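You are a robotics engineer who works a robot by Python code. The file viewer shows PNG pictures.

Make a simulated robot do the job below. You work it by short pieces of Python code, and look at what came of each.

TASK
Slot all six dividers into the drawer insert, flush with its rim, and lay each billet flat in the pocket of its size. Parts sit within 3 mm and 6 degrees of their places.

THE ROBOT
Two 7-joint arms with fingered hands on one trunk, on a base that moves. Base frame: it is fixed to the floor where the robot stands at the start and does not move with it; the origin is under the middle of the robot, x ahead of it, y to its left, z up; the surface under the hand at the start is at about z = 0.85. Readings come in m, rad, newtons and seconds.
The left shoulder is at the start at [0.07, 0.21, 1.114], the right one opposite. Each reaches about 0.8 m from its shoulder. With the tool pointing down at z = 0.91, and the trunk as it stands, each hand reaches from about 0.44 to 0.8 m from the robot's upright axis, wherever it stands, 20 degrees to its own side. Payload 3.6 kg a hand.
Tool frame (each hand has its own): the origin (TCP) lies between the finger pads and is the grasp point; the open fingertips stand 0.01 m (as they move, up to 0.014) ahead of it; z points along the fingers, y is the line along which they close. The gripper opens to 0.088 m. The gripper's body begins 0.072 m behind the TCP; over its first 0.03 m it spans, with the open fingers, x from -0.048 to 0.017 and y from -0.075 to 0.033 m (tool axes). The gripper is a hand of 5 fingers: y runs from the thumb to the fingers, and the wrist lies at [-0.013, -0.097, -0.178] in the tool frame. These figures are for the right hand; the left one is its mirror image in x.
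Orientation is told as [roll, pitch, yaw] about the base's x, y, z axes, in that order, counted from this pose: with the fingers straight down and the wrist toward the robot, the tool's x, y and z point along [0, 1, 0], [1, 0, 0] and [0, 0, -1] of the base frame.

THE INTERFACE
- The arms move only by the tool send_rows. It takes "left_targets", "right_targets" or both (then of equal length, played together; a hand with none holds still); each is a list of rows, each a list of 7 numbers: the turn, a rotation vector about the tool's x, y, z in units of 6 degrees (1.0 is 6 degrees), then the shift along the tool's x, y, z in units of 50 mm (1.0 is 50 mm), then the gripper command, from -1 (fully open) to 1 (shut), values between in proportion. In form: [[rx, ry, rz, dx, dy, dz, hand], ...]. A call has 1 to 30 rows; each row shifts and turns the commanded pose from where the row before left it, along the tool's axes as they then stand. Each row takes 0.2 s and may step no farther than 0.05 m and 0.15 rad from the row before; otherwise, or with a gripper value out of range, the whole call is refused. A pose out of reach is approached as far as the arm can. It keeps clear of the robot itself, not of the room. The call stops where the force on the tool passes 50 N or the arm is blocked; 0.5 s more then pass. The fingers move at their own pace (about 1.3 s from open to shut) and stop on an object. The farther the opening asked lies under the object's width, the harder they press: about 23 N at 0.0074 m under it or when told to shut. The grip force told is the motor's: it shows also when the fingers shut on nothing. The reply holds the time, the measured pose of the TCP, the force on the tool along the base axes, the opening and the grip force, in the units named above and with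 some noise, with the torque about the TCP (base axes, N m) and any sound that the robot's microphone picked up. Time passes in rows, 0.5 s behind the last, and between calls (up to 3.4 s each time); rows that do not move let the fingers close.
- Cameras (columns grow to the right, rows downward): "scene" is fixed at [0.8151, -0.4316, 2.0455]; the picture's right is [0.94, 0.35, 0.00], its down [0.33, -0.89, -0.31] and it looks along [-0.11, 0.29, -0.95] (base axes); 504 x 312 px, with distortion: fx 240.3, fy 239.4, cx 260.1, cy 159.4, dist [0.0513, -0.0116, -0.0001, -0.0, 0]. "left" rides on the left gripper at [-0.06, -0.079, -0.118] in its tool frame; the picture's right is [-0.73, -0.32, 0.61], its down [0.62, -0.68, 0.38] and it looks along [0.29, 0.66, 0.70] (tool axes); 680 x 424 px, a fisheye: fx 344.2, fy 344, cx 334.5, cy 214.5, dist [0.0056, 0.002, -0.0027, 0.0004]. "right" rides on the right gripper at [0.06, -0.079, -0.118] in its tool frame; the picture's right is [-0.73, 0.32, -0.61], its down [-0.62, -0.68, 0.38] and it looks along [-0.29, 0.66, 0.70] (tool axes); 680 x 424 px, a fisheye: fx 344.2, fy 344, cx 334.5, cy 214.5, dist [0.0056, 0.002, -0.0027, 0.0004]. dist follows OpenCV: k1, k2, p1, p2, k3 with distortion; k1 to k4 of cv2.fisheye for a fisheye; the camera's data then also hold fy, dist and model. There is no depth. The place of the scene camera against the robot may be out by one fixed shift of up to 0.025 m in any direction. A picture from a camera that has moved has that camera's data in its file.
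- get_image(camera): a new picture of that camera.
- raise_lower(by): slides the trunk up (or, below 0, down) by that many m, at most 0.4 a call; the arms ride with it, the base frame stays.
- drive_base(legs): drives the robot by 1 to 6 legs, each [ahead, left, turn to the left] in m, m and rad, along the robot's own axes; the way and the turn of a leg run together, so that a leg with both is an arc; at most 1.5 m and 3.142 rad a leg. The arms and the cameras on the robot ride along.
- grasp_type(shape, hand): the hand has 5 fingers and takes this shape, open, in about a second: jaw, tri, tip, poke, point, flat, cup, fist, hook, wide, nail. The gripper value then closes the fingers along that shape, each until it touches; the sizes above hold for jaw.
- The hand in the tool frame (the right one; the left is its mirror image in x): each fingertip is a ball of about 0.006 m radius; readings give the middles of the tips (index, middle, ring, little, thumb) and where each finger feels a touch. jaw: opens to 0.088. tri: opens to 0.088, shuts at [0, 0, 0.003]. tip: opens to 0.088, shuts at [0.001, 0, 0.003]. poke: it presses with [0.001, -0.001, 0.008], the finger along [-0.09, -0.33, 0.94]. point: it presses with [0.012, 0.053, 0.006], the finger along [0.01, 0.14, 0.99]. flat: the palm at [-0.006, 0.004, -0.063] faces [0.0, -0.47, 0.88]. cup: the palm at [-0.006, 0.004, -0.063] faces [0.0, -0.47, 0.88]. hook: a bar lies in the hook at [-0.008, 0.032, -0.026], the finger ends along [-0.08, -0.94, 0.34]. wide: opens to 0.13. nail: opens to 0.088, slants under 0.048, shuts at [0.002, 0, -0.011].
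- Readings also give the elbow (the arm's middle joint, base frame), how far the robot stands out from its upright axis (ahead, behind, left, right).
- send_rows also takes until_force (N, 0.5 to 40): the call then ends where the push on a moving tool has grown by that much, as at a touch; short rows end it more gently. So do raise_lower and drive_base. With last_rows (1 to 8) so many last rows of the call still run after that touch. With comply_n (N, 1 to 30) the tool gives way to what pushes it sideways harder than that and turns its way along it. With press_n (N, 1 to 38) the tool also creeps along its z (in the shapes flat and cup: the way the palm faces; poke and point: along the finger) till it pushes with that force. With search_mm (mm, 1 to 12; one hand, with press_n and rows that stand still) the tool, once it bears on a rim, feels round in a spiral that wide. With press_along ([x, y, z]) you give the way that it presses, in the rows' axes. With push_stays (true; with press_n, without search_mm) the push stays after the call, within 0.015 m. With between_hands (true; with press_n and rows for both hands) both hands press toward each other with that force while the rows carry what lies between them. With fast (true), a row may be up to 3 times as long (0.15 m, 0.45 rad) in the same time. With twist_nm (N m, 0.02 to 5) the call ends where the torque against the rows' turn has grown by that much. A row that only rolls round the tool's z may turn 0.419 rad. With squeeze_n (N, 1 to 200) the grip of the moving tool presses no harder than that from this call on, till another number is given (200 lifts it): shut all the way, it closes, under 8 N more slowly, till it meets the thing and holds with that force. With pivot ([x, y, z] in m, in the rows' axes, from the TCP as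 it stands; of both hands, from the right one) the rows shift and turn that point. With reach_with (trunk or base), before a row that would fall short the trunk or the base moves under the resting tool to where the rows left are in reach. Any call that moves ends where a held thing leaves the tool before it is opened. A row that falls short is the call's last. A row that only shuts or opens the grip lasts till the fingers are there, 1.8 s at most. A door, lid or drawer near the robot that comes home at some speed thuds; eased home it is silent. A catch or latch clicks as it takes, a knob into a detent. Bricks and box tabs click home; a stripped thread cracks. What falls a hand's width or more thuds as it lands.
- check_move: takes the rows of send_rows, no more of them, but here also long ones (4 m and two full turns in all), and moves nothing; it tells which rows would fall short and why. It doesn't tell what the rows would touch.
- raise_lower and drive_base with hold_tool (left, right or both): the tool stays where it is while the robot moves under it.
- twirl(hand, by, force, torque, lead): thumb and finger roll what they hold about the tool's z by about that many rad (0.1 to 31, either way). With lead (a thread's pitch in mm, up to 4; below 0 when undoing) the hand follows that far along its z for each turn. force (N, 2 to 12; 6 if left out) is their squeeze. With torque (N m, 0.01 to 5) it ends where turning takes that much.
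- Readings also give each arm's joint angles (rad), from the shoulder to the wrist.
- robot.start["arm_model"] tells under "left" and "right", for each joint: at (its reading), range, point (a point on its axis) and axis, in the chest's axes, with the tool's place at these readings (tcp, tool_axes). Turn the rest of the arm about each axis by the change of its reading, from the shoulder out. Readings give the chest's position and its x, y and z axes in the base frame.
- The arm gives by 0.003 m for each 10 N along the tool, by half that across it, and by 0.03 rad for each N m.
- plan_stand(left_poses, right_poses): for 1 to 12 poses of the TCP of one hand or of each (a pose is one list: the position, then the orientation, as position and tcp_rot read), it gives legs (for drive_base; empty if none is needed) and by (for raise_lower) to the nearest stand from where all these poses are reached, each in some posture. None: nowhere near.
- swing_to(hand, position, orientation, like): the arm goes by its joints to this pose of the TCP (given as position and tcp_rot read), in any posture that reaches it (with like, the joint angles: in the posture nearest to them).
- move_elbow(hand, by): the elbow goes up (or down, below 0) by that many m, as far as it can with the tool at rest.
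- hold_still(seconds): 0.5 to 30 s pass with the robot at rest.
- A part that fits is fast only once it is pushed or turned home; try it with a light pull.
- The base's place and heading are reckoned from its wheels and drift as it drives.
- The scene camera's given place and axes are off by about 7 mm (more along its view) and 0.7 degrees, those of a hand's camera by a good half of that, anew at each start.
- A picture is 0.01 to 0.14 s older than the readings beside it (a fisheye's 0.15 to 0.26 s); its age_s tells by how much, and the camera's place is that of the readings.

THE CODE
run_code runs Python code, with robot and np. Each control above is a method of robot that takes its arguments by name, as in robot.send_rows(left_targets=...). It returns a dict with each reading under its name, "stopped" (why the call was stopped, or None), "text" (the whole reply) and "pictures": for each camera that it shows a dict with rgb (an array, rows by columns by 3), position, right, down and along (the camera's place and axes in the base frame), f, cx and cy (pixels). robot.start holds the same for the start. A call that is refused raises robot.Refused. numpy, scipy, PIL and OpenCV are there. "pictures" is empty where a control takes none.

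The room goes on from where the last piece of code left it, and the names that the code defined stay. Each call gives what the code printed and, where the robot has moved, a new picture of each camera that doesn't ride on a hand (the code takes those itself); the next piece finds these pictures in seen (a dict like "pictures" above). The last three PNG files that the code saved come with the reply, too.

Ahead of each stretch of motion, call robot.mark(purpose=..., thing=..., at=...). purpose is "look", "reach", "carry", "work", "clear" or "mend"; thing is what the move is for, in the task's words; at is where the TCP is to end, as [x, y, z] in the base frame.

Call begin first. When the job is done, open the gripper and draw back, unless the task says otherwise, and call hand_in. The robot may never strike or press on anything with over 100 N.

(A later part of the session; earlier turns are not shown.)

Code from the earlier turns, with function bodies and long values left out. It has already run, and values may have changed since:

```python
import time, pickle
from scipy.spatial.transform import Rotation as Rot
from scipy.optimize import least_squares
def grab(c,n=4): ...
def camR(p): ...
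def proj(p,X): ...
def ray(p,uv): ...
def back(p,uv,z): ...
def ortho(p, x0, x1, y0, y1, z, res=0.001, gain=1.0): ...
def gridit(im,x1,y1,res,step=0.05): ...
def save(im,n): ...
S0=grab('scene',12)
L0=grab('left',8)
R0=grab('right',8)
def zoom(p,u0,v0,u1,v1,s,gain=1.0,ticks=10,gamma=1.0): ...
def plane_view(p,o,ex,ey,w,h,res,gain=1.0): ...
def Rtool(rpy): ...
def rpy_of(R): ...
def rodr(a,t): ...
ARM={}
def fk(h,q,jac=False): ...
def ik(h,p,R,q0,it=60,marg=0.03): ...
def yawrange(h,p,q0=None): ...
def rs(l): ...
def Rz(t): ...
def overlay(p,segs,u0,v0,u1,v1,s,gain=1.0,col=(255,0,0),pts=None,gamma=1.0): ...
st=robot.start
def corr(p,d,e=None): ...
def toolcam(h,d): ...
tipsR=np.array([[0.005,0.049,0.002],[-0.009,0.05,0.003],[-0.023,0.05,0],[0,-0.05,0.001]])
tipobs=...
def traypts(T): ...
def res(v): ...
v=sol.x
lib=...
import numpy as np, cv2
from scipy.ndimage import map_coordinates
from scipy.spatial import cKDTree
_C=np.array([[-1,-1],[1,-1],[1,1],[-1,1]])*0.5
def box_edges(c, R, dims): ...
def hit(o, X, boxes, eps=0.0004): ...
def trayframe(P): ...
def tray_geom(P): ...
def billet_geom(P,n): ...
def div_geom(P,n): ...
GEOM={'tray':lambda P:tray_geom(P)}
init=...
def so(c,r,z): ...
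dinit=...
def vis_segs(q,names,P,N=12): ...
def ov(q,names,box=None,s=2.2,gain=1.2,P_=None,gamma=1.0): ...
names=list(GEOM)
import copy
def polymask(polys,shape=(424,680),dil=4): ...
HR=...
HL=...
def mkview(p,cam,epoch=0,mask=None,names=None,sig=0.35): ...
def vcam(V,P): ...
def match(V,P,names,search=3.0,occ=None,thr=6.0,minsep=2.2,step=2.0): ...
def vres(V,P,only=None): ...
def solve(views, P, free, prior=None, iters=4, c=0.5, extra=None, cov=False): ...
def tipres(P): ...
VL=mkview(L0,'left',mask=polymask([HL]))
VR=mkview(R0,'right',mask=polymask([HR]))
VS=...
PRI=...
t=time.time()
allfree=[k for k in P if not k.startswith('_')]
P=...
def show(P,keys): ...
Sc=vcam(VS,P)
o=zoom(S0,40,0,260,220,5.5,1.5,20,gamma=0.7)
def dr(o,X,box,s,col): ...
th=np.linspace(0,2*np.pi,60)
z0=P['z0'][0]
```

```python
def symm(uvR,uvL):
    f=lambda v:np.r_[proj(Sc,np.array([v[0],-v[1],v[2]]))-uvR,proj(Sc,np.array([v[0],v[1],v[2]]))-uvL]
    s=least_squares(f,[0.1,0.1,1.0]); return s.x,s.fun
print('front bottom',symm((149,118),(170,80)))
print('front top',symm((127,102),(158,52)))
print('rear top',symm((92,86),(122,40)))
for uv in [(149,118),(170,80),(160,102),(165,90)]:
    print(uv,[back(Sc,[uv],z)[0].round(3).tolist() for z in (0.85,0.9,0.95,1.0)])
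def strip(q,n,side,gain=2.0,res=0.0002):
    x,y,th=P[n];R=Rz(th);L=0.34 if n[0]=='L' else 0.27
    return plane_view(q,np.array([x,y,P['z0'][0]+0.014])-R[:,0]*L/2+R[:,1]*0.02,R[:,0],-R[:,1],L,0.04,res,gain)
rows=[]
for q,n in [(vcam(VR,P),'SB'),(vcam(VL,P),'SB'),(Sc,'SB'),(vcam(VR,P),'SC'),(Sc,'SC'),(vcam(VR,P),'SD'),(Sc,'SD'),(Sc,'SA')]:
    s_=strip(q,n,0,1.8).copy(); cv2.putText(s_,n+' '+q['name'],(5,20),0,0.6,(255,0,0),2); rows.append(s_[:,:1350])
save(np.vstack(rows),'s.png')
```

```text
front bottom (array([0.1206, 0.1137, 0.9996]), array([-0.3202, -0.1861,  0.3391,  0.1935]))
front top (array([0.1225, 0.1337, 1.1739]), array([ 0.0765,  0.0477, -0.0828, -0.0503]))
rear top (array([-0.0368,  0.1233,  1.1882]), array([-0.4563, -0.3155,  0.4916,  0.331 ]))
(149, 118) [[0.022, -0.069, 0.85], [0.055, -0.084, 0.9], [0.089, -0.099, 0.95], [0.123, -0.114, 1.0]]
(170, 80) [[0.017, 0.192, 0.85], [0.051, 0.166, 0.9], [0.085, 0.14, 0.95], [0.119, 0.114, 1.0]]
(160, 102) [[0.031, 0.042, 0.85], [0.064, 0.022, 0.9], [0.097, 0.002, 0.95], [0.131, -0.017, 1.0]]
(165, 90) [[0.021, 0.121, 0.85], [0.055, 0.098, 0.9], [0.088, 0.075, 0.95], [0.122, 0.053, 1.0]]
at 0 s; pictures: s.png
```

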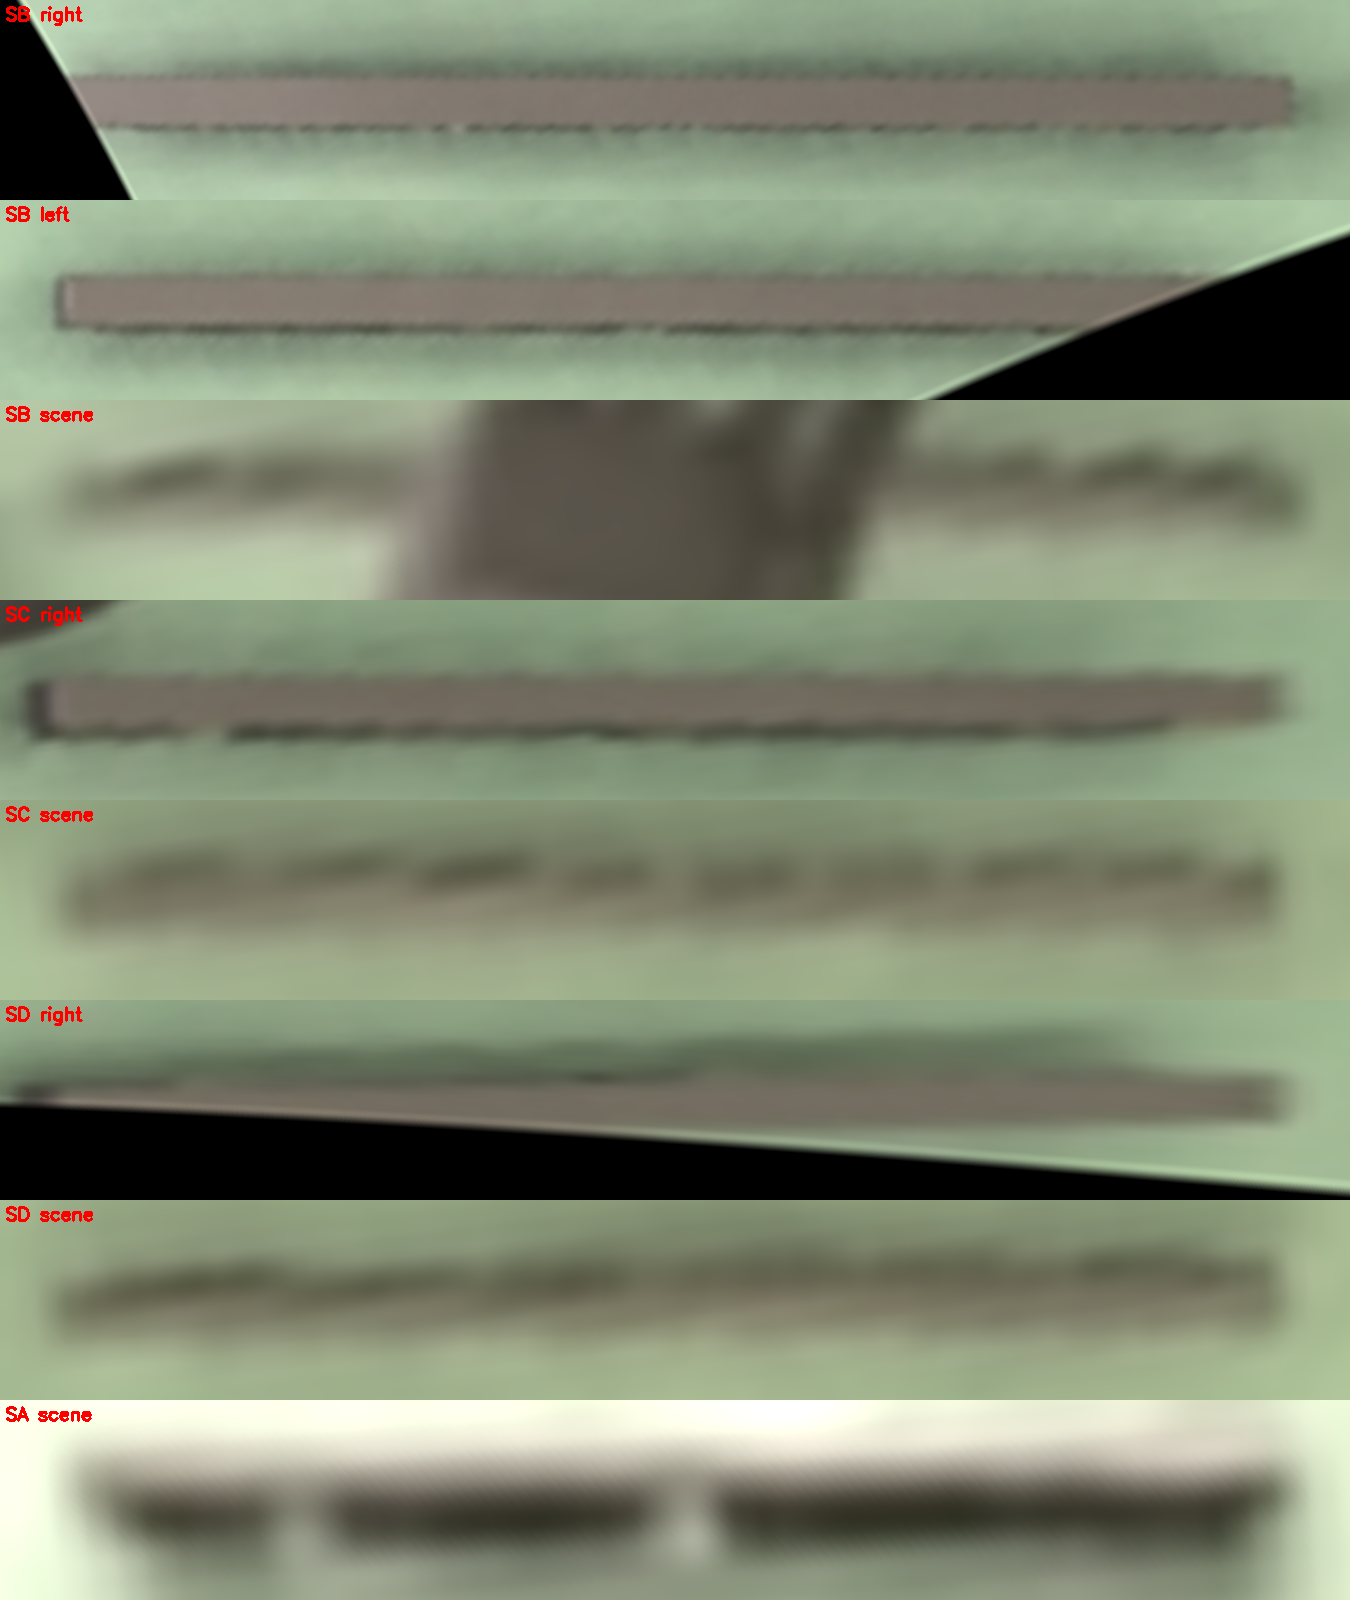

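```python
def brodr(a,t):
    K=np.array([[0,-a[2],a[1]],[a[2],0,-a[0]],[-a[1],a[0],0]]); return np.eye(3)+np.sin(t)[:,None,None]*K+(1-np.cos(t))[:,None,None]*(K@K)
def bfk(h,q):
    m=ARM[h];N=len(q);R=np.tile(np.eye(3),(N,1,1));t=np.zeros((N,3));Pp=[];A=[]
    for i in range(7):
        Pp.append(R@m['pt'][i]+t);A.append(R@m['ax'][i])
        Ri=brodr(m['ax'][i],q[:,i]-m['at'][i]);ti=m['pt'][i]-Ri@m['pt'][i]
        t=(R@ti[...,None])[...,0]+t;R=R@Ri
    p=R@m['tcp']+t;Pp=np.stack(Pp,1);A=np.stack(A,1)
    return p,R@m['R'],np.concatenate([np.cross(A,p[:,None]-Pp),0.25*A],2).transpose(0,2,1),Pp
def bik(h,p,R,q,it=40,marg=0.06):
    m=ARM[h];lo=m['rng'][:,0]+marg;hi=m['rng'][:,1]-marg;lo[3]=0.35;q=np.clip(q,lo,hi).copy()
    act=np.arange(len(q));ok=np.zeros(len(q),bool);EL=np.zeros((len(q),3))
    for k in range(it):
        pp,RR,J,Pp=bfk(h,q[act]);EL[act]=Pp[:,3]
        e=np.c_[p[act]-pp,0.25*Rot.from_matrix(R[act]@RR.transpose(0,2,1)).as_rotvec()]
        d=np.linalg.norm(e,axis=1)<7e-4;ok[act[d]]=True;act=act[~d];J=J[~d];e=e[~d]
        if not len(act):break
        fr=np.ones((len(act),7))
        for _ in range(2):
            Jf=J*fr[:,None];dq=(Jf.transpose(0,2,1)@np.linalg.solve(Jf@Jf.transpose(0,2,1)+2e-4*np.eye(6),e[...,None]))[...,0]
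            fr[((q[act]<=lo+1e-6)&(dq<0))|((q[act]>=hi-1e-6)&(dq>0))]=0
        dq*=np.minimum(1,0.4/np.maximum(np.abs(dq).max(1),1e-9))[:,None];q[act]=np.clip(q[act]+dq,lo,hi)
    return q,ok,EL
gx=np.arange(0.15,0.801,0.025);gy=np.arange(-0.8,0.401,0.025);gyaw=np.arange(-150,211,10)
XX,YY=np.meshgrid(gx,gy,indexing='ij');pts=np.c_[XX.ravel(),YY.ravel(),np.full(XX.size,-0.25)]
t=time.time()
MAP=np.zeros((len(gx),len(gy),len(gyaw)),bool);QM=np.zeros((len(gx),len(gy),len(gyaw),7))
for y0 in (0,60):
  for s in (1,-1):
    q=np.tile(ARM['right']['at'],(len(pts),1));i0=list(gyaw).index(y0)
    for i in (range(i0,len(gyaw)) if s>0 else range(i0,-1,-1)):
        R=np.tile(Rtool([0,0,np.radians(gyaw[i])]),(len(pts),1,1))
        q,ok,EL=bik('right',pts,R,q,50 if i==i0 else 20)
        ok&=(EL[:,2]>-0.16)&(EL[:,1]<-0.17)
        o2=ok.reshape(XX.shape)&~MAP[:,:,i];QM[:,:,i][o2]=q.reshape(*XX.shape,7)[o2];MAP[:,:,i]|=o2
print(time.time()-t)
tiles=[]
for yw in [-120,-90,-60,-30,0,30,60,90,120,150,170,190]:
    m=cv2.resize((MAP[::-1,::-1,list(gyaw).index(yw)]*200+30).astype(np.uint8),None,fx=8,fy=8,interpolation=0);m=np.dstack([m]*3)
    m=gridit(m,0.8125,0.4125,0.025/8,0.2);cv2.putText(m,str(yw),(330,50),0,0.7,(255,0,0),2);m[-2:]=255;m[:,-2:]=255;tiles.append(m)
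save(np.vstack([np.hstack(tiles[i:i+3]) for i in range(0,12,3)]),'s.png')
```

```text
32.50220322608948
at 0 s; pictures: s.png
```

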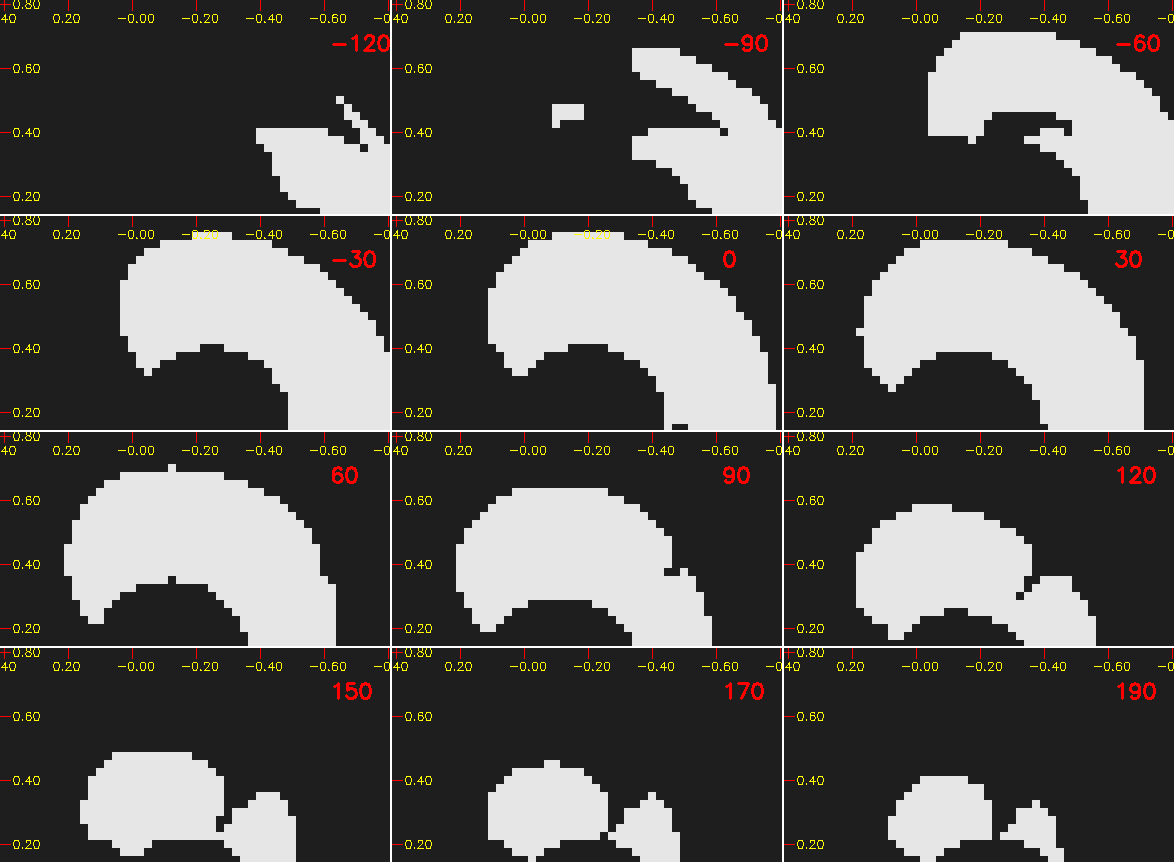

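```python
from scipy.ndimage import binary_erosion
ME=binary_erosion(MAP,np.ones((3,3,1),bool),border_value=0)
TA=np.radians(15.8)
def uv2xy(u,v): return np.array([u*np.cos(TA)-v*np.sin(TA),u*np.sin(TA)+v*np.cos(TA)])
U_,V_,H_=np.meshgrid(np.arange(0.0,0.331,0.03),np.arange(-0.8,0.001,0.04),np.arange(-25,76,10),indexing='ij')
ST=np.c_[U_.ravel(),V_.ravel(),H_.ravel()];SX=uv2xy(ST[:,0],ST[:,1]).T
def reach(h,xy,yaw,M=None,SX=SX,HD=ST[:,2]):
    M=ME if M is None else M
    d=np.asarray(xy)[None,:2]-SX;c=np.cos(np.radians(HD));s=np.sin(np.radians(HD))
    x=d[:,0]*c+d[:,1]*s;y=-d[:,0]*s+d[:,1]*c;w=yaw-HD
    if h=='left': y=-y;w=-w
    w=(w+150)%360-150
    i=np.round((x-gx[0])/0.025).astype(int);j=np.round((y-gy[0])/0.025).astype(int);k=np.round((w+150)/10).astype(int)
    ok=(i>=0)&(i<len(gx))&(j>=0)&(j<len(gy));o=np.zeros(len(x),bool);o[ok]=M[i[ok],j[ok],k[ok]]
    return o&(w>-75)
def T(a,b,z=0,P_=None):
    o,R=trayframe(P_ or P);return o+R@[a,b,z]
ty=np.degrees(P['tray'][2])
colA=[0.0441,0.1008,0.1647,0.2343,0.2967];rowB=dict(Br=0.034,Al=0.0937,St=0.1915)
P['St2'][[0,3]]=[0.624,0.101]
cols=dict(St1=[0,3,4],St2=[0,3,4],St5=[0,3,4],St3=[2],St4=[1],Al1=[0,3,4],Al2=[0,3,4],Al4=[0,3,4],Al3=[2],Al5=[1],Br1=[0,3,4],Br3=[0,3,4],Br4=[0,3,4],Br2=[1],Br5=[2])
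OPT={}
def add(n,h,pk,py,pl,ly,tag):
    OPT.setdefault(n,[]).append((h,round((py+180)%360-180),round((ly+180)%360-180),tag,reach(h,pk,py)&reach(h,pl,ly)))
for h in ['left','right']:
  for k in (0,180):
    for i,b in enumerate(P['slotb']):
        add('L1',h,P['L1'],np.degrees(P['L1'][2])+90+k,T(0.1704,b),ty+k,i)
        add('L2',h,P['L2'],np.degrees(P['L2'][2])+90+k,T(0.1704,b),ty+k+180,i)
    for i,a in enumerate(P['slota']):
        for n,f in [('SA',0),('SB',0),('SB',180),('SC',0),('SD',0),('SD',180)]:
            add(n+('r' if f else ''),h,P[n],np.degrees(P[n][2])+90+k+f,T(a,0.12),ty+90+k,i)
    for n in init:
      for k2 in (0,180):
        for c in cols[n]:
            th=np.degrees(P[n][2]); 
            la=(n[:2]=='Br') # long side along a
            add(n,h,P[n],th+90+k,T(colA[c],rowB[n[:2]]),ty+(0 if la else 90)+k2,(c,'w'))
            if n[:2]!='St': add(n,h,P[n],th+k,T(colA[c],rowB[n[:2]]),ty+(90 if la else 0)+k2,(c,'l'))
FE={n:np.any([o[4] for o in v],0) for n,v in OPT.items()}
print({n:int(v.sum()) for n,v in FE.items()})
for grp in [['L1','L2','SA','SB','SBr','SC','SD','SDr'],list(init)]:
    sc=np.sum([FE[n] for n in grp],0)
    for i in np.argsort(-sc)[:12]: print(ST[i],sc[i],'missing',[n for n in grp if not FE[n][i]])
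print(ST[FE['L2']])
```

```text
15.  ] 5 missing ['L2', 'SA', 'SDr']
[ 0.15 -0.12  5.  ] 12 missing ['St3', 'St5', 'Al5']
[ 0.18 -0.2  45.  ] 12 missing ['St3', 'Br3', 'Br5']
[ 0.18 -0.12  5.  ] 11 missing ['St3', 'St4', 'St5', 'Al5']
[0.18 0.   5.  ] 11 missing ['St3', 'St5', 'Al4', 'Al5']
[ 0.24 -0.16 25.  ] 11 missing ['St3', 'St4', 'Br3', 'Br5']
[ 0.33 -0.6  25.  ] 11 missing ['St3', 'St4', 'Br3', 'Br5']
[ 0.27 -0.12 25.  ] 11 missing ['St3', 'St4', 'Br3', 'Br5']
[ 0.21 -0.12 35.  ] 11 missing ['St3', 'St5', 'Br3', 'Br5']
[ 0.24 -0.2  35.  ] 11 missing ['St3', 'St4', 'Br3', 'Br5']
[ 0.24 -0.12 15.  ] 11 missing ['St3', 'St4', 'St5', 'Br3']
[ 0.18 -0.16 15.  ] 10 missing ['St3', 'St5', 'Al5', 'Br3', 'Br5']
[0.15 0.   5.  ] 10 missing ['St3', 'St4', 'St5', 'Al4', 'Al5']
[[  0.03  -0.56  75.  ]
 [  0.06  -0.64  75.  ]
 [  0.06  -0.6   65.  ]
 [  0.06  -0.6   75.  ]
 [  0.06  -0.56  65.  ]
 [  0.06  -0.56  75.  ]
 [  0.06  -0.52  55.  ]
 [  0.06  -0.52  65.  ]
 [  0.06  -0.48  55.  ]
 [  0.09  -0.64  75.  ]
 [  0.09  -0.6   65.  ]
 [  0.09  -0.6   75.  ]
 [  0.09  -0.56  55.  ]
 [  0.09  -0.56  65.  ]
 [  0.09  -0.52  55.  ]
 [  0.09  -0.52  65.  ]
 [  0.09  -0.48  55.  ]
 [  0.09  -0.48  65.  ]
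 [  0.09  -0.44  55.  ]
 [  0.12  -0.68  75.  ]
 [  0.12  -0.64 -25.  ]
 [  0.12  -0.64 -15.  ]
 [  0.12  -0.64  75.  ]
 [  0.12  -0.6  -25.  ]
 [  0.12  -0.6  -15.  ]
 [  0.12  -0.6   65.  ]
 [  0.12  -0.6   75.  ]
 [  0.12  -0.56 -25.  ]
 [  0.12  -0.56 -15.  ]
 [  0.12  -0.56  55.  ]
 [  0.12  -0.56  65.  ]
 [  0.12  -0.52 -25.  ]
 [  0.12  -0.52  55.  ]
 [  0.12  -0.52  65.  ]
 [  0.12  -0.48 -25.  ]
 [  0.12  -0.48  45.  ]
 [  0.12  -0.48  55.  ]
 [  0.12  -0.44  45.  ]
 [  0.12  -0.44  55.  ]
 [  0.12  -0.4   55.  ]
 [  0.15  -0.72 -15.  ]
 [  0.15  -0.72  -5.  ]
 [  0.15  -0.68 -15.  ]
 [  0.15  -0.68  -5.  ]
 [  0.15  -0.68  75.  ]
 [  0.15  -0.64 -25.  ]
 [  0.15  -0.64 -15.  ]
 [  0.15  -0.64  -5.  ]
 [  0.15  -0.64  65.  ]
 [  0.15  -0.64  75.  ]
 [  0.15  -0.6  -25.  ]
 [  0.15  -0.6  -15.  ]
 [  0.15  -0.6   -5.  ]
 [  0.15  -0.6   65.  ]
 [  0.15  -0.56 -25.  ]
 [  0.15  -0.56 -15.  ]
 [  0.15  -0.56  55.  ]
 [  0.15  -0.56  65.  ]
 [  0.15  -0.52 -25.  ]
 [  0.15  -0.52 -15.  ]
 [  0.15  -0.52  55.  ]
 [  0.15  -0.52  65.  ]
 [  0.15  -0.48 -25.  ]
 [  0.15  -0.48  45.  ]
 [  0.15  -0.48  55.  ]
 [  0.15  -0.44 -25.  ]
 [  0.15  -0.44  45.  ]
 [  0.15  -0.44  55.  ]
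 [  0.15  -0.4   45.  ]
 [  0.15  -0.36  35.  ]
 [  0.15  -0.36  45.  ]
 [  0.18  -0.76  -5.  ]
 [  0.18  -0.76   5.  ]
 [  0.18  -0.76  15.  ]
 [  0.18  -0.72 -15.  ]
 [  0.18  -0.72  -5.  ]
 [  0.18  -0.72   5.  ]
 [  0.18  -0.72  15.  ]
 [  0.18  -0.68 -15.  ]
 [  0.18  -0.68  -5.  ]
 [  0.18  -0.68   5.  ]
 [  0.18  -0.68  75.  ]
 [  0.18  -0.64 -25.  ]
 [  0.18  -0.64 -15.  ]
 [  0.18  -0.64  -5.  ]
 [  0.18  -0.64   5.  ]
 [  0.18  -0.6  -25.  ]
 [  0.18  -0.6  -15.  ]
 [  0.18  -0.6   -5.  ]
 [  0.18  -0.6    5.  ]
 [  0.18  -0.6   65.  ]
 [  0.18  -0.56 -25.  ]
 [  0.18  -0.56 -15.  ]
 [  0.18  -0.56  -5.  ]
 [  0.18  -0.56  55.  ]
 [  0.18  -0.56  65.  ]
 [  0.18  -0.52 -25.  ]
 [  0.18  -0.52 -15.  ]
 [  0.18  -0.52  -5.  ]
 [  0.18  -0.52  55.  ]
 [  0.18  -0.48 -25.  ]
 [  0.18  -0.48 -15.  ]
 [  0.18  -0.48  45.  ]
 [  0.18  -0.48  55.  ]
 [  0.18  -0.44 -25.  ]
 [  0.18  -0.44  45.  ]
 [  0.18  -0.44  55.  ]
 [  0.18  -0.4  -25.  ]
 [  0.18  -0.4   35.  ]
 [  0.18  -0.4   45.  ]
 [  0.18  -0.36  35.  ]
 [  0.18  -0.36  45.  ]
 [  0.21  -0.8    5.  ]
 [  0.21  -0.8   15.  ]
 [  0.21  -0.8   25.  ]
 [  0.21  -0.76  -5.  ]
 [  0.21  -0.76   5.  ]
 [  0.21  -0.76  15.  ]
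 [  0.21  -0.72 -15.  ]
 [  0.21  -0.72  -5.  ]
 [  0.21  -0.72   5.  ]
 [  0.21  -0.72  15.  ]
 [  0.21  -0.68 -15.  ]
 [  0.21  -0.68  -5.  ]
 [  0.21  -0.68   5.  ]
 [  0.21  -0.68  15.  ]
 [  0.21  -0.64 -15.  ]
 [  0.21  -0.64  -5.  ]
 [  0.21  -0.64   5.  ]
 [  0.21  -0.6  -25.  ]
 [  0.21  -0.6  -15.  ]
 [  0.21  -0.6   -5.  ]
 [  0.21  -0.6    5.  ]
 [  0.21  -0.56 -25.  ]
 [  0.21  -0.56 -15.  ]
 [  0.21  -0.56  -5.  ]
 [  0.21  -0.56  55.  ]
 [  0.21  -0.52 -25.  ]
 [  0.21  -0.52 -15.  ]
 [  0.21  -0.52  -5.  ]
 [  0.21  -0.52  55.  ]
 [  0.21  -0.48 -25.  ]
 [  0.21  -0.48 -15.  ]
 [  0.21  -0.48  45.  ]
 [  0.21  -0.48  55.  ]
 [  0.21  -0.44 -25.  ]
 [  0.21  -0.44 -15.  ]
 [  0.21  -0.44  35.  ]
 [  0.21  -0.44  45.  ]
 [  0.21  -0.4  -25.  ]
 [  0.21  -0.4   35.  ]
 [  0.21  -0.4   45.  ]
 [  0.21  -0.36 -25.  ]
 [  0.21  -0.36  35.  ]
 [  0.21  -0.36  45.  ]
 [  0.21  -0.32  25.  ]
 [  0.21  -0.32  35.  ]
 [  0.24  -0.8    5.  ]
 [  0.24  -0.8   15.  ]
 [  0.24  -0.8   25.  ]
 [  0.24  -0.76  -5.  ]
 [  0.24  -0.76   5.  ]
 [  0.24  -0.76  15.  ]
 [  0.24  -0.76  25.  ]
 [  0.24  -0.72 -15.  ]
 [  0.24  -0.72  -5.  ]
 [  0.24  -0.72   5.  ]
 [  0.24  -0.72  15.  ]
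 [  0.24  -0.68 -15.  ]
 [  0.24  -0.68  -5.  ]
 [  0.24  -0.68   5.  ]
 [  0.24  -0.68  15.  ]
 [  0.24  -0.64 -15.  ]
 [  0.24  -0.64  -5.  ]
 [  0.24  -0.64   5.  ]
 [  0.24  -0.64  15.  ]
 [  0.24  -0.6  -15.  ]
 [  0.24  -0.6   -5.  ]
 [  0.24  -0.6    5.  ]
 [  0.24  -0.56 -25.  ]
 [  0.24  -0.56 -15.  ]
 [  0.24  -0.56  -5.  ]
 [  0.24  -0.56   5.  ]
 [  0.24  -0.52 -25.  ]
 [  0.24  -0.52 -15.  ]
 [  0.24  -0.52  -5.  ]
 [  0.24  -0.48 -25.  ]
 [  0.24  -0.48 -15.  ]
 [  0.24  -0.48  -5.  ]
 [  0.24  -0.44 -25.  ]
 [  0.24  -0.44 -15.  ]
 [  0.24  -0.44  45.  ]
 [  0.24  -0.4  -15.  ]
 [  0.24  -0.4   35.  ]
 [  0.24  -0.4   45.  ]
 [  0.24  -0.36  25.  ]
 [  0.24  -0.36  35.  ]
 [  0.24  -0.32  25.  ]
 [  0.24  -0.32  35.  ]
 [  0.27  -0.8   -5.  ]
 [  0.27  -0.8    5.  ]
 [  0.27  -0.8   15.  ]
 [  0.27  -0.8   25.  ]
 [  0.27  -0.8   35.  ]
 [  0.27  -0.76  -5.  ]
 [  0.27  -0.76   5.  ]
 [  0.27  -0.76  15.  ]
 [  0.27  -0.76  25.  ]
 [  0.27  -0.72 -15.  ]
 [  0.27  -0.72  -5.  ]
 [  0.27  -0.72   5.  ]
 [  0.27  -0.72  15.  ]
 [  0.27  -0.72  25.  ]
 [  0.27  -0.68 -15.  ]
 [  0.27  -0.68  -5.  ]
 [  0.27  -0.68   5.  ]
 [  0.27  -0.68  15.  ]
 [  0.27  -0.64 -15.  ]
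 [  0.27  -0.64  -5.  ]
 [  0.27  -0.64   5.  ]
 [  0.27  -0.64  15.  ]
 [  0.27  -0.6  -15.  ]
 [  0.27  -0.6   -5.  ]
 [  0.27  -0.6    5.  ]
 [  0.27  -0.56 -15.  ]
 [  0.27  -0.56  -5.  ]
 [  0.27  -0.56   5.  ]
 [  0.27  -0.52 -25.  ]
 [  0.27  -0.52 -15.  ]
 [  0.27  -0.52  -5.  ]
 [  0.27  -0.48 -25.  ]
 [  0.27  -0.48 -15.  ]
 [  0.27  -0.48  -5.  ]
 [  0.27  -0.44 -25.  ]
 [  0.27  -0.44 -15.  ]
 [  0.27  -0.44  35.  ]
 [  0.27  -0.36  25.  ]
 [  0.27  -0.36  35.  ]
 [  0.27  -0.32  25.  ]
 [  0.27  -0.32  35.  ]
 [  0.27  -0.28  25.  ]
 [  0.27  -0.28  35.  ]
 [  0.3   -0.8    5.  ]
 [  0.3   -0.8   15.  ]
 [  0.3   -0.8   25.  ]
 [  0.3   -0.8   35.  ]
 [  0.3   -0.76   5.  ]
 [  0.3   -0.76  15.  ]
 [  0.3   -0.76  25.  ]
 [  0.3   -0.76  35.  ]
 [  0.3   -0.72  -5.  ]
 [  0.3   -0.72   5.  ]
 [  0.3   -0.72  15.  ]
 [  0.3   -0.72  25.  ]
 [  0.3   -0.68 -15.  ]
 [  0.3   -0.68  -5.  ]
 [  0.3   -0.68   5.  ]
 [  0.3   -0.68  15.  ]
 [  0.3   -0.68  25.  ]
 [  0.3   -0.64 -15.  ]
 [  0.3   -0.64  -5.  ]
 [  0.3   -0.64   5.  ]
 [  0.3   -0.64  15.  ]
 [  0.3   -0.6  -15.  ]
 [  0.3   -0.6   -5.  ]
 [  0.3   -0.6    5.  ]
 [  0.3   -0.56 -15.  ]
 [  0.3   -0.56  -5.  ]
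 [  0.3   -0.56   5.  ]
 [  0.3   -0.52 -15.  ]
 [  0.3   -0.52  -5.  ]
 [  0.3   -0.36  25.  ]
 [  0.3   -0.36  35.  ]
 [  0.3   -0.32  15.  ]
 [  0.3   -0.32  25.  ]
 [  0.3   -0.28  15.  ]
 [  0.3   -0.28  25.  ]
 [  0.33  -0.8   15.  ]
 [  0.33  -0.8   25.  ]
 [  0.33  -0.8   35.  ]
 [  0.33  -0.76  15.  ]
 [  0.33  -0.76  25.  ]
 [  0.33  -0.76  35.  ]
 [  0.33  -0.72   5.  ]
 [  0.33  -0.72  15.  ]
 [  0.33  -0.72  25.  ]
 [  0.33  -0.68   5.  ]
 [  0.33  -0.68  15.  ]
 [  0.33  -0.68  25.  ]
 [  0.33  -0.64  -5.  ]
 [  0.33  -0.64   5.  ]
 [  0.33  -0.64  15.  ]
 [  0.33  -0.6  -15.  ]
 [  0.33  -0.6   -5.  ]
 [  0.33  -0.6    5.  ]
 [  0.33  -0.56 -15.  ]
 [  0.33  -0.56  -5.  ]
 [  0.33  -0.56   5.  ]
 [  0.33  -0.32  25.  ]
 [  0.33  -0.28  15.  ]
 [  0.33  -0.28  25.  ]
 [  0.33  -0.16  25.  ]]
at 0 s; pictures: none, as the robot has not moved
```

```python
grp=['L1','L2','SA','SB','SBr','SC','SD','SDr']
sc=np.sum([FE[n] for n in grp],0)
for i in np.argsort(-sc)[:14]: print(ST[i],sc[i],'missing',[n for n in grp if not FE[n][i]])
def opts(s,ns):
    i=np.argmin(np.abs((ST-s)/[0.03,0.04,10]).sum(1)); print('stand',ST[i])
    for n in ns:
        d={}
        for h,py,ly,tag,m in OPT[n]:
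            if m[i]: d.setdefault((h[0],py,ly),[]).append(tag)
        print(' ',n,d)
opts([0.18,-0.44,45],grp); opts([0.27,-0.68,15],grp)
print('SA',ST[FE['SA']][::12].tolist())
```

```text
[ 0.21 -0.08 15.  ] 7 missing ['L2']
[ 0.21 -0.12 15.  ] 7 missing ['L2']
[ 0.24 -0.12 15.  ] 7 missing ['L2']
[ 0.24 -0.04  5.  ] 7 missing ['L2']
[ 0.21 -0.04 15.  ] 6 missing ['L1', 'L2']
[0.24 0.   5.  ] 6 missing ['L1', 'L2']
[ 0.21  0.   15.  ] 6 missing ['L1', 'L2']
[ 0.18 -0.04 15.  ] 6 missing ['L1', 'L2']
[ 0.24 -0.08  5.  ] 5 missing ['L2', 'SB', 'SDr']
[ 0.24 -0.24 15.  ] 5 missing ['L2', 'SC', 'SDr']
[ 0.24 -0.2  15.  ] 5 missing ['L2', 'SC', 'SDr']
[ 0.21 -0.16 15.  ] 5 missing ['L2', 'SA', 'SDr']
[ 0.24 -0.16 15.  ] 5 missing ['L2', 'SB', 'SDr']
[ 0.24 -0.08 15.  ] 5 missing ['L2', 'SB', 'SBr']
stand [ 0.18 -0.44 45.  ]
  L1 {('r', 15, 37): [0, 1]}
  L2 {('r', -164, 37): [0, 1]}
  SA {}
  SB {}
  SBr {}
  SC {}
  SD {}
  SDr {}
stand [ 0.27 -0.68 15.  ]
  L1 {('l', 15, 37): [0, 1]}
  L2 {('l', -164, 37): [0, 1]}
  SA {}
  SB {}
  SBr {}
  SC {('l', -165, -53): [3]}
  SD {}
  SDr {}
SA [[0.0, -0.0799999999999994, -25.0], [0.03, 6.661338147750939e-16, -15.0], [0.06, -0.0799999999999994, 65.0], [0.09, -0.1999999999999995, 75.0], [0.09, -0.11999999999999944, 75.0], [0.09, -0.03999999999999937, 55.0], [0.12, -0.1999999999999995, -5.0], [0.12, -0.11999999999999944, 15.0], [0.12, -0.0799999999999994, 75.0], [0.12, 6.661338147750939e-16, 5.0], [0.15, -0.15999999999999948, -15.0], [0.15, -0.11999999999999944, 55.0], [0.15, -0.03999999999999937, -5.0], [0.15, 6.661338147750939e-16, 35.0], [0.18, -0.1999999999999995, 75.0], [0.18, -0.11999999999999944, 55.0], [0.18, -0.03999999999999937, -15.0], [0.18, 6.661338147750939e-16, 15.0], [0.21, -0.1999999999999995, -5.0], [0.21, -0.15999999999999948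, 75.0], [0.21, -0.0799999999999994, 25.0], [0.21, -0.03999999999999937, 55.0], [0.24, -0.3199999999999996, 75.0], [0.24, -0.1999999999999995, 75.0], [0.24, -0.11999999999999944, 25.0], [0.24, -0.0799999999999994, 75.0], [0.24, 6.661338147750939e-16, 15.0], [0.27, -0.1999999999999995, 15.0], [0.27, -0.11999999999999944, 15.0], [0.27, -0.0799999999999994, 65.0], [0.27, 6.661338147750939e-16, 45.0], [0.3, -0.1999999999999995, 45.0], [0.3, -0.11999999999999944, 25.0], [0.3, -0.0799999999999994, 65.0], [0.32999999999999996, -0.2799999999999996, 25.0], [0.32999999999999996, -0.15999999999999948, 5.0], [0.32999999999999996, -0.11999999999999944, 55.0], [0.32999999999999996, 6.661338147750939e-16, 35.0]]
at 0 s; pictures: none, as the robot has not moved
```

```python
from scipy.spatial.transform import Slerp
def mkrows(p0,R0_,poses,gs):
    rows=[];p=np.array(p0,float);R=R0_
    for (pn,Rn),g in zip(poses,gs):
        rows.append([*(Rot.from_matrix(R.T@Rn).as_rotvec()/np.radians(6)),*(R.T@(pn-p)/0.05),float(np.clip(g,-1,1))]);p=pn;R=Rn
    return [[float(x) for x in r] for r in rows]
def path(W,vl=0.045,va=0.14,rnd=0.04,ease=True,nmin=1):
    # W: rows of x,y,z,roll,pitch,yaw(rad, unwrapped); corners are rounded
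    W=np.array(W,float); pts=[W[0]]
    for i in range(1,len(W)-1):
        a,b,c=W[i-1],W[i],W[i+1]
        la=max(np.linalg.norm((b-a)[:3]),1e-6);lc=max(np.linalg.norm((c-b)[:3]),1e-6)
        s=b+(a-b)*min(0.5,rnd/la);e=b+(c-b)*min(0.5,rnd/lc)
        pts+=list(np.linspace(pts[-1],s,20)[1:]);pts+=[(1-t)**2*s+2*t*(1-t)*b+t*t*e for t in np.linspace(0,1,20)[1:]]
    pts+=list(np.linspace(pts[-1],W[-1],20)[1:]);pts=np.array(pts);d=np.diff(pts,axis=0)
    s=np.r_[0,np.cumsum(np.maximum(np.linalg.norm(d[:,:3],axis=1)/vl,np.linalg.norm(d[:,3:],axis=1)/va)+1e-9)]
    n=max(nmin,int(np.ceil(s[-1]+(1.6 if ease and s[-1]>1.0 else 0))));w=np.ones(n)
    if ease and n>=3:
        w[0]=0.55;w[-1]=0.35
        if n>=5:w[-2]=0.7
    tt=np.cumsum(w)/w.sum()*s[-1]
    return np.stack([np.interp(tt,s,pts[:,k]) for k in range(6)],1)
def toposes(Q): return [(q[:3].copy(),Rtool(q[3:])) for q in Q]
def relto(stand,xy,yawdeg,z):
    b=uv2xy(*stand[:2]);h=np.radians(stand[2]);d=Rz(-h)@np.r_[np.array(xy[:2])-b,0]
    return [d[0],d[1],z,0,0,np.radians(yawdeg)-h]
cur=[*st['right_position'],0,0,0]
def chk(h,cur,W,vl=0.12,va=0.3):
    Q=path([cur]+W,vl,va,ease=False)
    rows=mkrows(cur[:3],Rtool(cur[3:]),toposes(Q),[0]*len(Q))
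    try: return len(rows),robot.check_move(**{h+'_targets':rows})['text']
    except Exception as e: return len(rows),str(e)
for sA in [(0.24,-0.36,30),(0.24,-0.42,38),(0.2,-0.6,35)]:
    W=[relto(sA,P['L2'],195.7,0.95),relto(sA,P['L2'],195.7,0.853),relto(sA,P['L2'],195.7,0.93),relto(sA,T(0.17,0.055),37,0.93),relto(sA,T(0.17,0.055),37,0.858)]
    print(sA,np.round(W[1],3),np.round(W[-1],3));print(chk('right',cur,W))
```

```text
(0.24, -0.36, 30) [ 0.255 -0.387  0.853  0.     0.     2.892] [0.507 0.024 0.858 0.    0.    0.122]
(20, 'right hand would fall short: row 7, 8, 9, 10, 11, 12, 13 (row 7: joint 3, 6 at its end (1 is at the shoulder); short by 0.034 m and 0.244 rad; another posture of the arm reaches the last pose; with reach_with the robot looks for a place from which the rows are in reach)\nright fingertips at the last pose, as now bent (base frame): [[0.554, 0.035, 0.856], [0.557, 0.021, 0.855], [0.559, 0.008, 0.858], [0.558, -0.006, 0.874], [0.457, 0.018, 0.857]]')
(0.24, -0.42, 38) [ 0.221 -0.363  0.853  0.     0.     2.752] [ 0.528  0.009  0.858  0.     0.    -0.017]
(20, 'right hand would fall short: row 7, 8, 9, 10, 11, 12 (row 7: joint 3, 6 at its end (1 is at the shoulder); short by 0.038 m and 0.244 rad; another posture of the arm reaches the last pose; with reach_with the robot looks for a place from which the rows are in reach)\nright fingertips at the last pose, as now bent (base frame): [[0.576, 0.013, 0.856], [0.577, -0.001, 0.855], [0.577, -0.015, 0.858], [0.574, -0.028, 0.874], [0.477, 0.01, 0.857]]')
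(0.2, -0.6, 35) [ 0.337 -0.194  0.853  0.     0.     2.805] [0.624 0.194 0.858 0.    0.    0.035]
(20, 'right hand would fall short: row 20 (row 20: joint 2 at its end (1 is at the shoulder); short by 0.024 m and 0.052 rad; no clear posture reaches the last pose from here; it does with the base 0.1 m ahead and 0.0 to the left; it does with the tool turned by [0.384, -0.349, 0.0] rad about the base axes; with reach_with the robot looks for a place from which the rows are in reach)\nright fingertips at the last pose, as now bent (base frame): [[0.672, 0.2, 0.856], [0.674, 0.186, 0.855], [0.674, 0.172, 0.858], [0.673, 0.159, 0.874], [0.574, 0.191, 0.857]]')
at 0 s; pictures: scene
```

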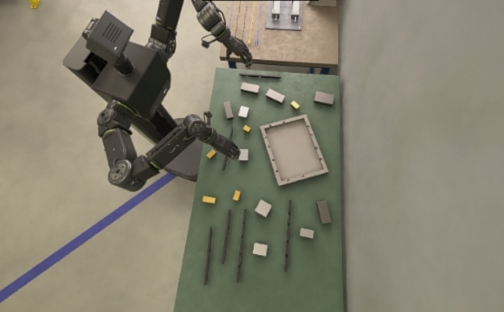

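```python
def legpose(legs,start=(0,0,0)):
    x,y,h=start
    for a,l,t in legs:
        if abs(t)<1e-6: d=np.array([a,l])
        else: d=np.array([[np.sin(t),-(1-np.cos(t))],[1-np.cos(t),np.sin(t)]])@[a,l]/t
        d=Rz(h)[:2,:2]@d;x+=d[0];y+=d[1];h+=t
    return x,y,h
def xy2uv(x,y): return np.array([x*np.cos(TA)+y*np.sin(TA),-x*np.sin(TA)+y*np.cos(TA)])
for v_ in (-0.15,-0.5,-0.8):
  for u_ in (0.9,1.0,1.1,1.2,1.3):
    xy=uv2xy(u_,v_)
    r=robot.plan_stand(right_poses=[[xy[0],xy[1],0.9,0,0,TA]])
    if r.get('legs') is None: print(v_,u_,None);continue
    x,y,h=legpose(r['legs']);print(v_,u_,xy2uv(x,y).round(3),round(np.degrees(h)),r['by'])
r=robot.plan_stand(right_poses=[[0.743,-0.488,0.853,0,0,np.radians(-164.3)],[0.932,-0.372,0.853,0,0,np.radians(14.5)]]);print(r['text'])
```

```text
-0.15 0.9 [ 0.289 -0.082] 15 0.0
-0.15 1.0 [ 0.216 -0.061] 60 0.0
-0.15 1.1 None
-0.15 1.2 None
-0.15 1.3 None
-0.5 0.9 [ 0.32  -0.246] 0 0.0
-0.5 1.0 [ 0.32  -0.246] 30 0.0
-0.5 1.1 [ 0.32  -0.246] 30 0.0
-0.5 1.2 None
-0.5 1.3 None
-0.8 0.9 [ 0.351 -0.411] 15 0.0
-0.8 1.0 [ 0.31  -0.556] 30 0.0
-0.8 1.1 None
-0.8 1.2 None
-0.8 1.3 None
legs: [[0.3, -0.15, 0.0]]
by: 0.0
at 0 s; pictures: scene
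```

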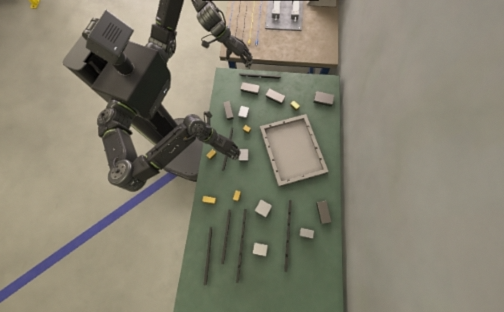

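```python
LAST=dict(robot.start); CMD={}; GRIP={'left':-1.0,'right':-1.0}; EP=0; VIEWS=[VL,VR,VS]; LOG=[]
def upd(r):
    for k,v in r.items():
        if k not in('pictures',): LAST[k]=v
    LOG.append({k:v for k,v in r.items() if k not in('pictures','text')})
    return r
def meas(h): return np.r_[LAST[h+'_position'],LAST[h+'_tcp_rot']].astype(float)
def wrap(a): return (a+np.pi)%(2*np.pi)-np.pi
def sync(h):
    m=meas(h); hd=LAST['robot x, y, heading'][2]; sg=1 if h=='right' else -1
    rel=wrap(m[5]-hd-sg*np.radians(50))+sg*np.radians(50); m[5]=hd+rel; CMD[h]=m
def brief(r,h):
    print('t=%.1f'%r['clock'],'stop:',r['stopped'],'| pos',r[h+'_position'],'rot',r[h+'_tcp_rot'],'F',r[h+'_force'],'M',r[h+'_wrist_torque'],'open',r[h+'_opening'],'grip',r[h+'_finger_force'])
    known=set(robot.start.keys())
    for k in r:
        if k not in known: print('   ',k,':',r[k])
def goto_stand(u,v,hd,**kw):
    global EP
    e=P.get('ep%d'%EP,np.zeros(3)); x,y,h=LAST['robot x, y, heading']
    w=Rz(e[2])[:2,:2]@[x,y]+e[:2]; hw=h+e[2]
    t=np.radians(hd)-hw; d=Rz(-hw)[:2,:2]@(uv2xy(u,v)-w)
    if abs(t)>1e-4: d=np.linalg.solve(np.array([[np.sin(t),-(1-np.cos(t))],[1-np.cos(t),np.sin(t)]])/t,d)
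    r=upd(robot.drive_base(legs=[[float(d[0]),float(d[1]),float(t)]],**kw))
    EP+=1; P['ep%d'%EP]=e.copy(); PRI['ep%d'%EP]=(e.copy(),[0.02,0.02,0.03])
    sync('left');sync('right'); return r
robot.mark(purpose='reach',thing='long divider',at=[0.743,-0.488,0.853])
r=goto_stand(0.22,-0.57,36); print(r['text'])
L1p=grab('left',4);R1p=grab('right',4)
V1L=mkview(L1p,'left',EP,polymask([HL]));V1R=mkview(R1p,'right',EP,polymask([HR]))
save(ov(vcam(V1L,P),names,None,2.2),'l.png');save(ov(vcam(V1R,P),names,None,2.2,1.4),'r.png')
```

```text
clock: 3.9
left_position: [0.6254, -0.048, 1.1766]
left_tcp_rot: [0.001, 0.002, 0.63]
left_force: [1.2, -0.2, 0.9]
left_wrist_torque: [0.02, -0.02, 0.02]
left_opening: 0.0876
left_finger_force: 0.1
left_shape: jaw
left_fingertips: [[-0.0045, 0.0489, 0.0019], [0.0099, 0.0497, 0.0032], [0.0224, 0.0508, 0.0002], [0.036, 0.0479, -0.0168], [-0.0004, -0.0503, 0.0007]]
left_joint angles: [-0.23, 2.372, 0.728, 1.965, 1.929, -1.122, 0.906]
left_elbow: [0.2452, -0.0688, 1.3354]
right_position: [0.899, -0.276, 1.0739]
right_tcp_rot: [0.002, 0.001, 0.629]
right_force: [-0.5, 0.0, 0.2]
right_wrist_torque: [-0.03, -0.02, 0.03]
right_opening: 0.0876
right_finger_force: 0.2
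right_shape: jaw
right_fingertips: [[0.0053, 0.0491, 0.0014], [-0.0088, 0.0499, 0.003], [-0.0229, 0.0494, -0.0006], [-0.0362, 0.0477, -0.0157], [-0.0003, -0.0501, 0.0019]]
right_joint angles: [1.95, 0.747, -1.609, 1.834, 1.321, -1.412, 1.112]
right_elbow: [0.8498, -0.6311, 1.2034]
trunk travel left (down, up): [-0.65, 0.29]
robot x, y, heading: [0.3693, -0.4876, 0.633]
stands out: [0.615, 0.267, 0.488, 0.462]
chest position: [0.372, -0.4849, 1.1144]
chest axes: [[0.8084, 0.5887, -0.0027], [-0.5887, 0.8084, 0.0002], [0.0022, 0.0014, 1.0]]
at 4 s; pictures: scene, l.png, r.png
```

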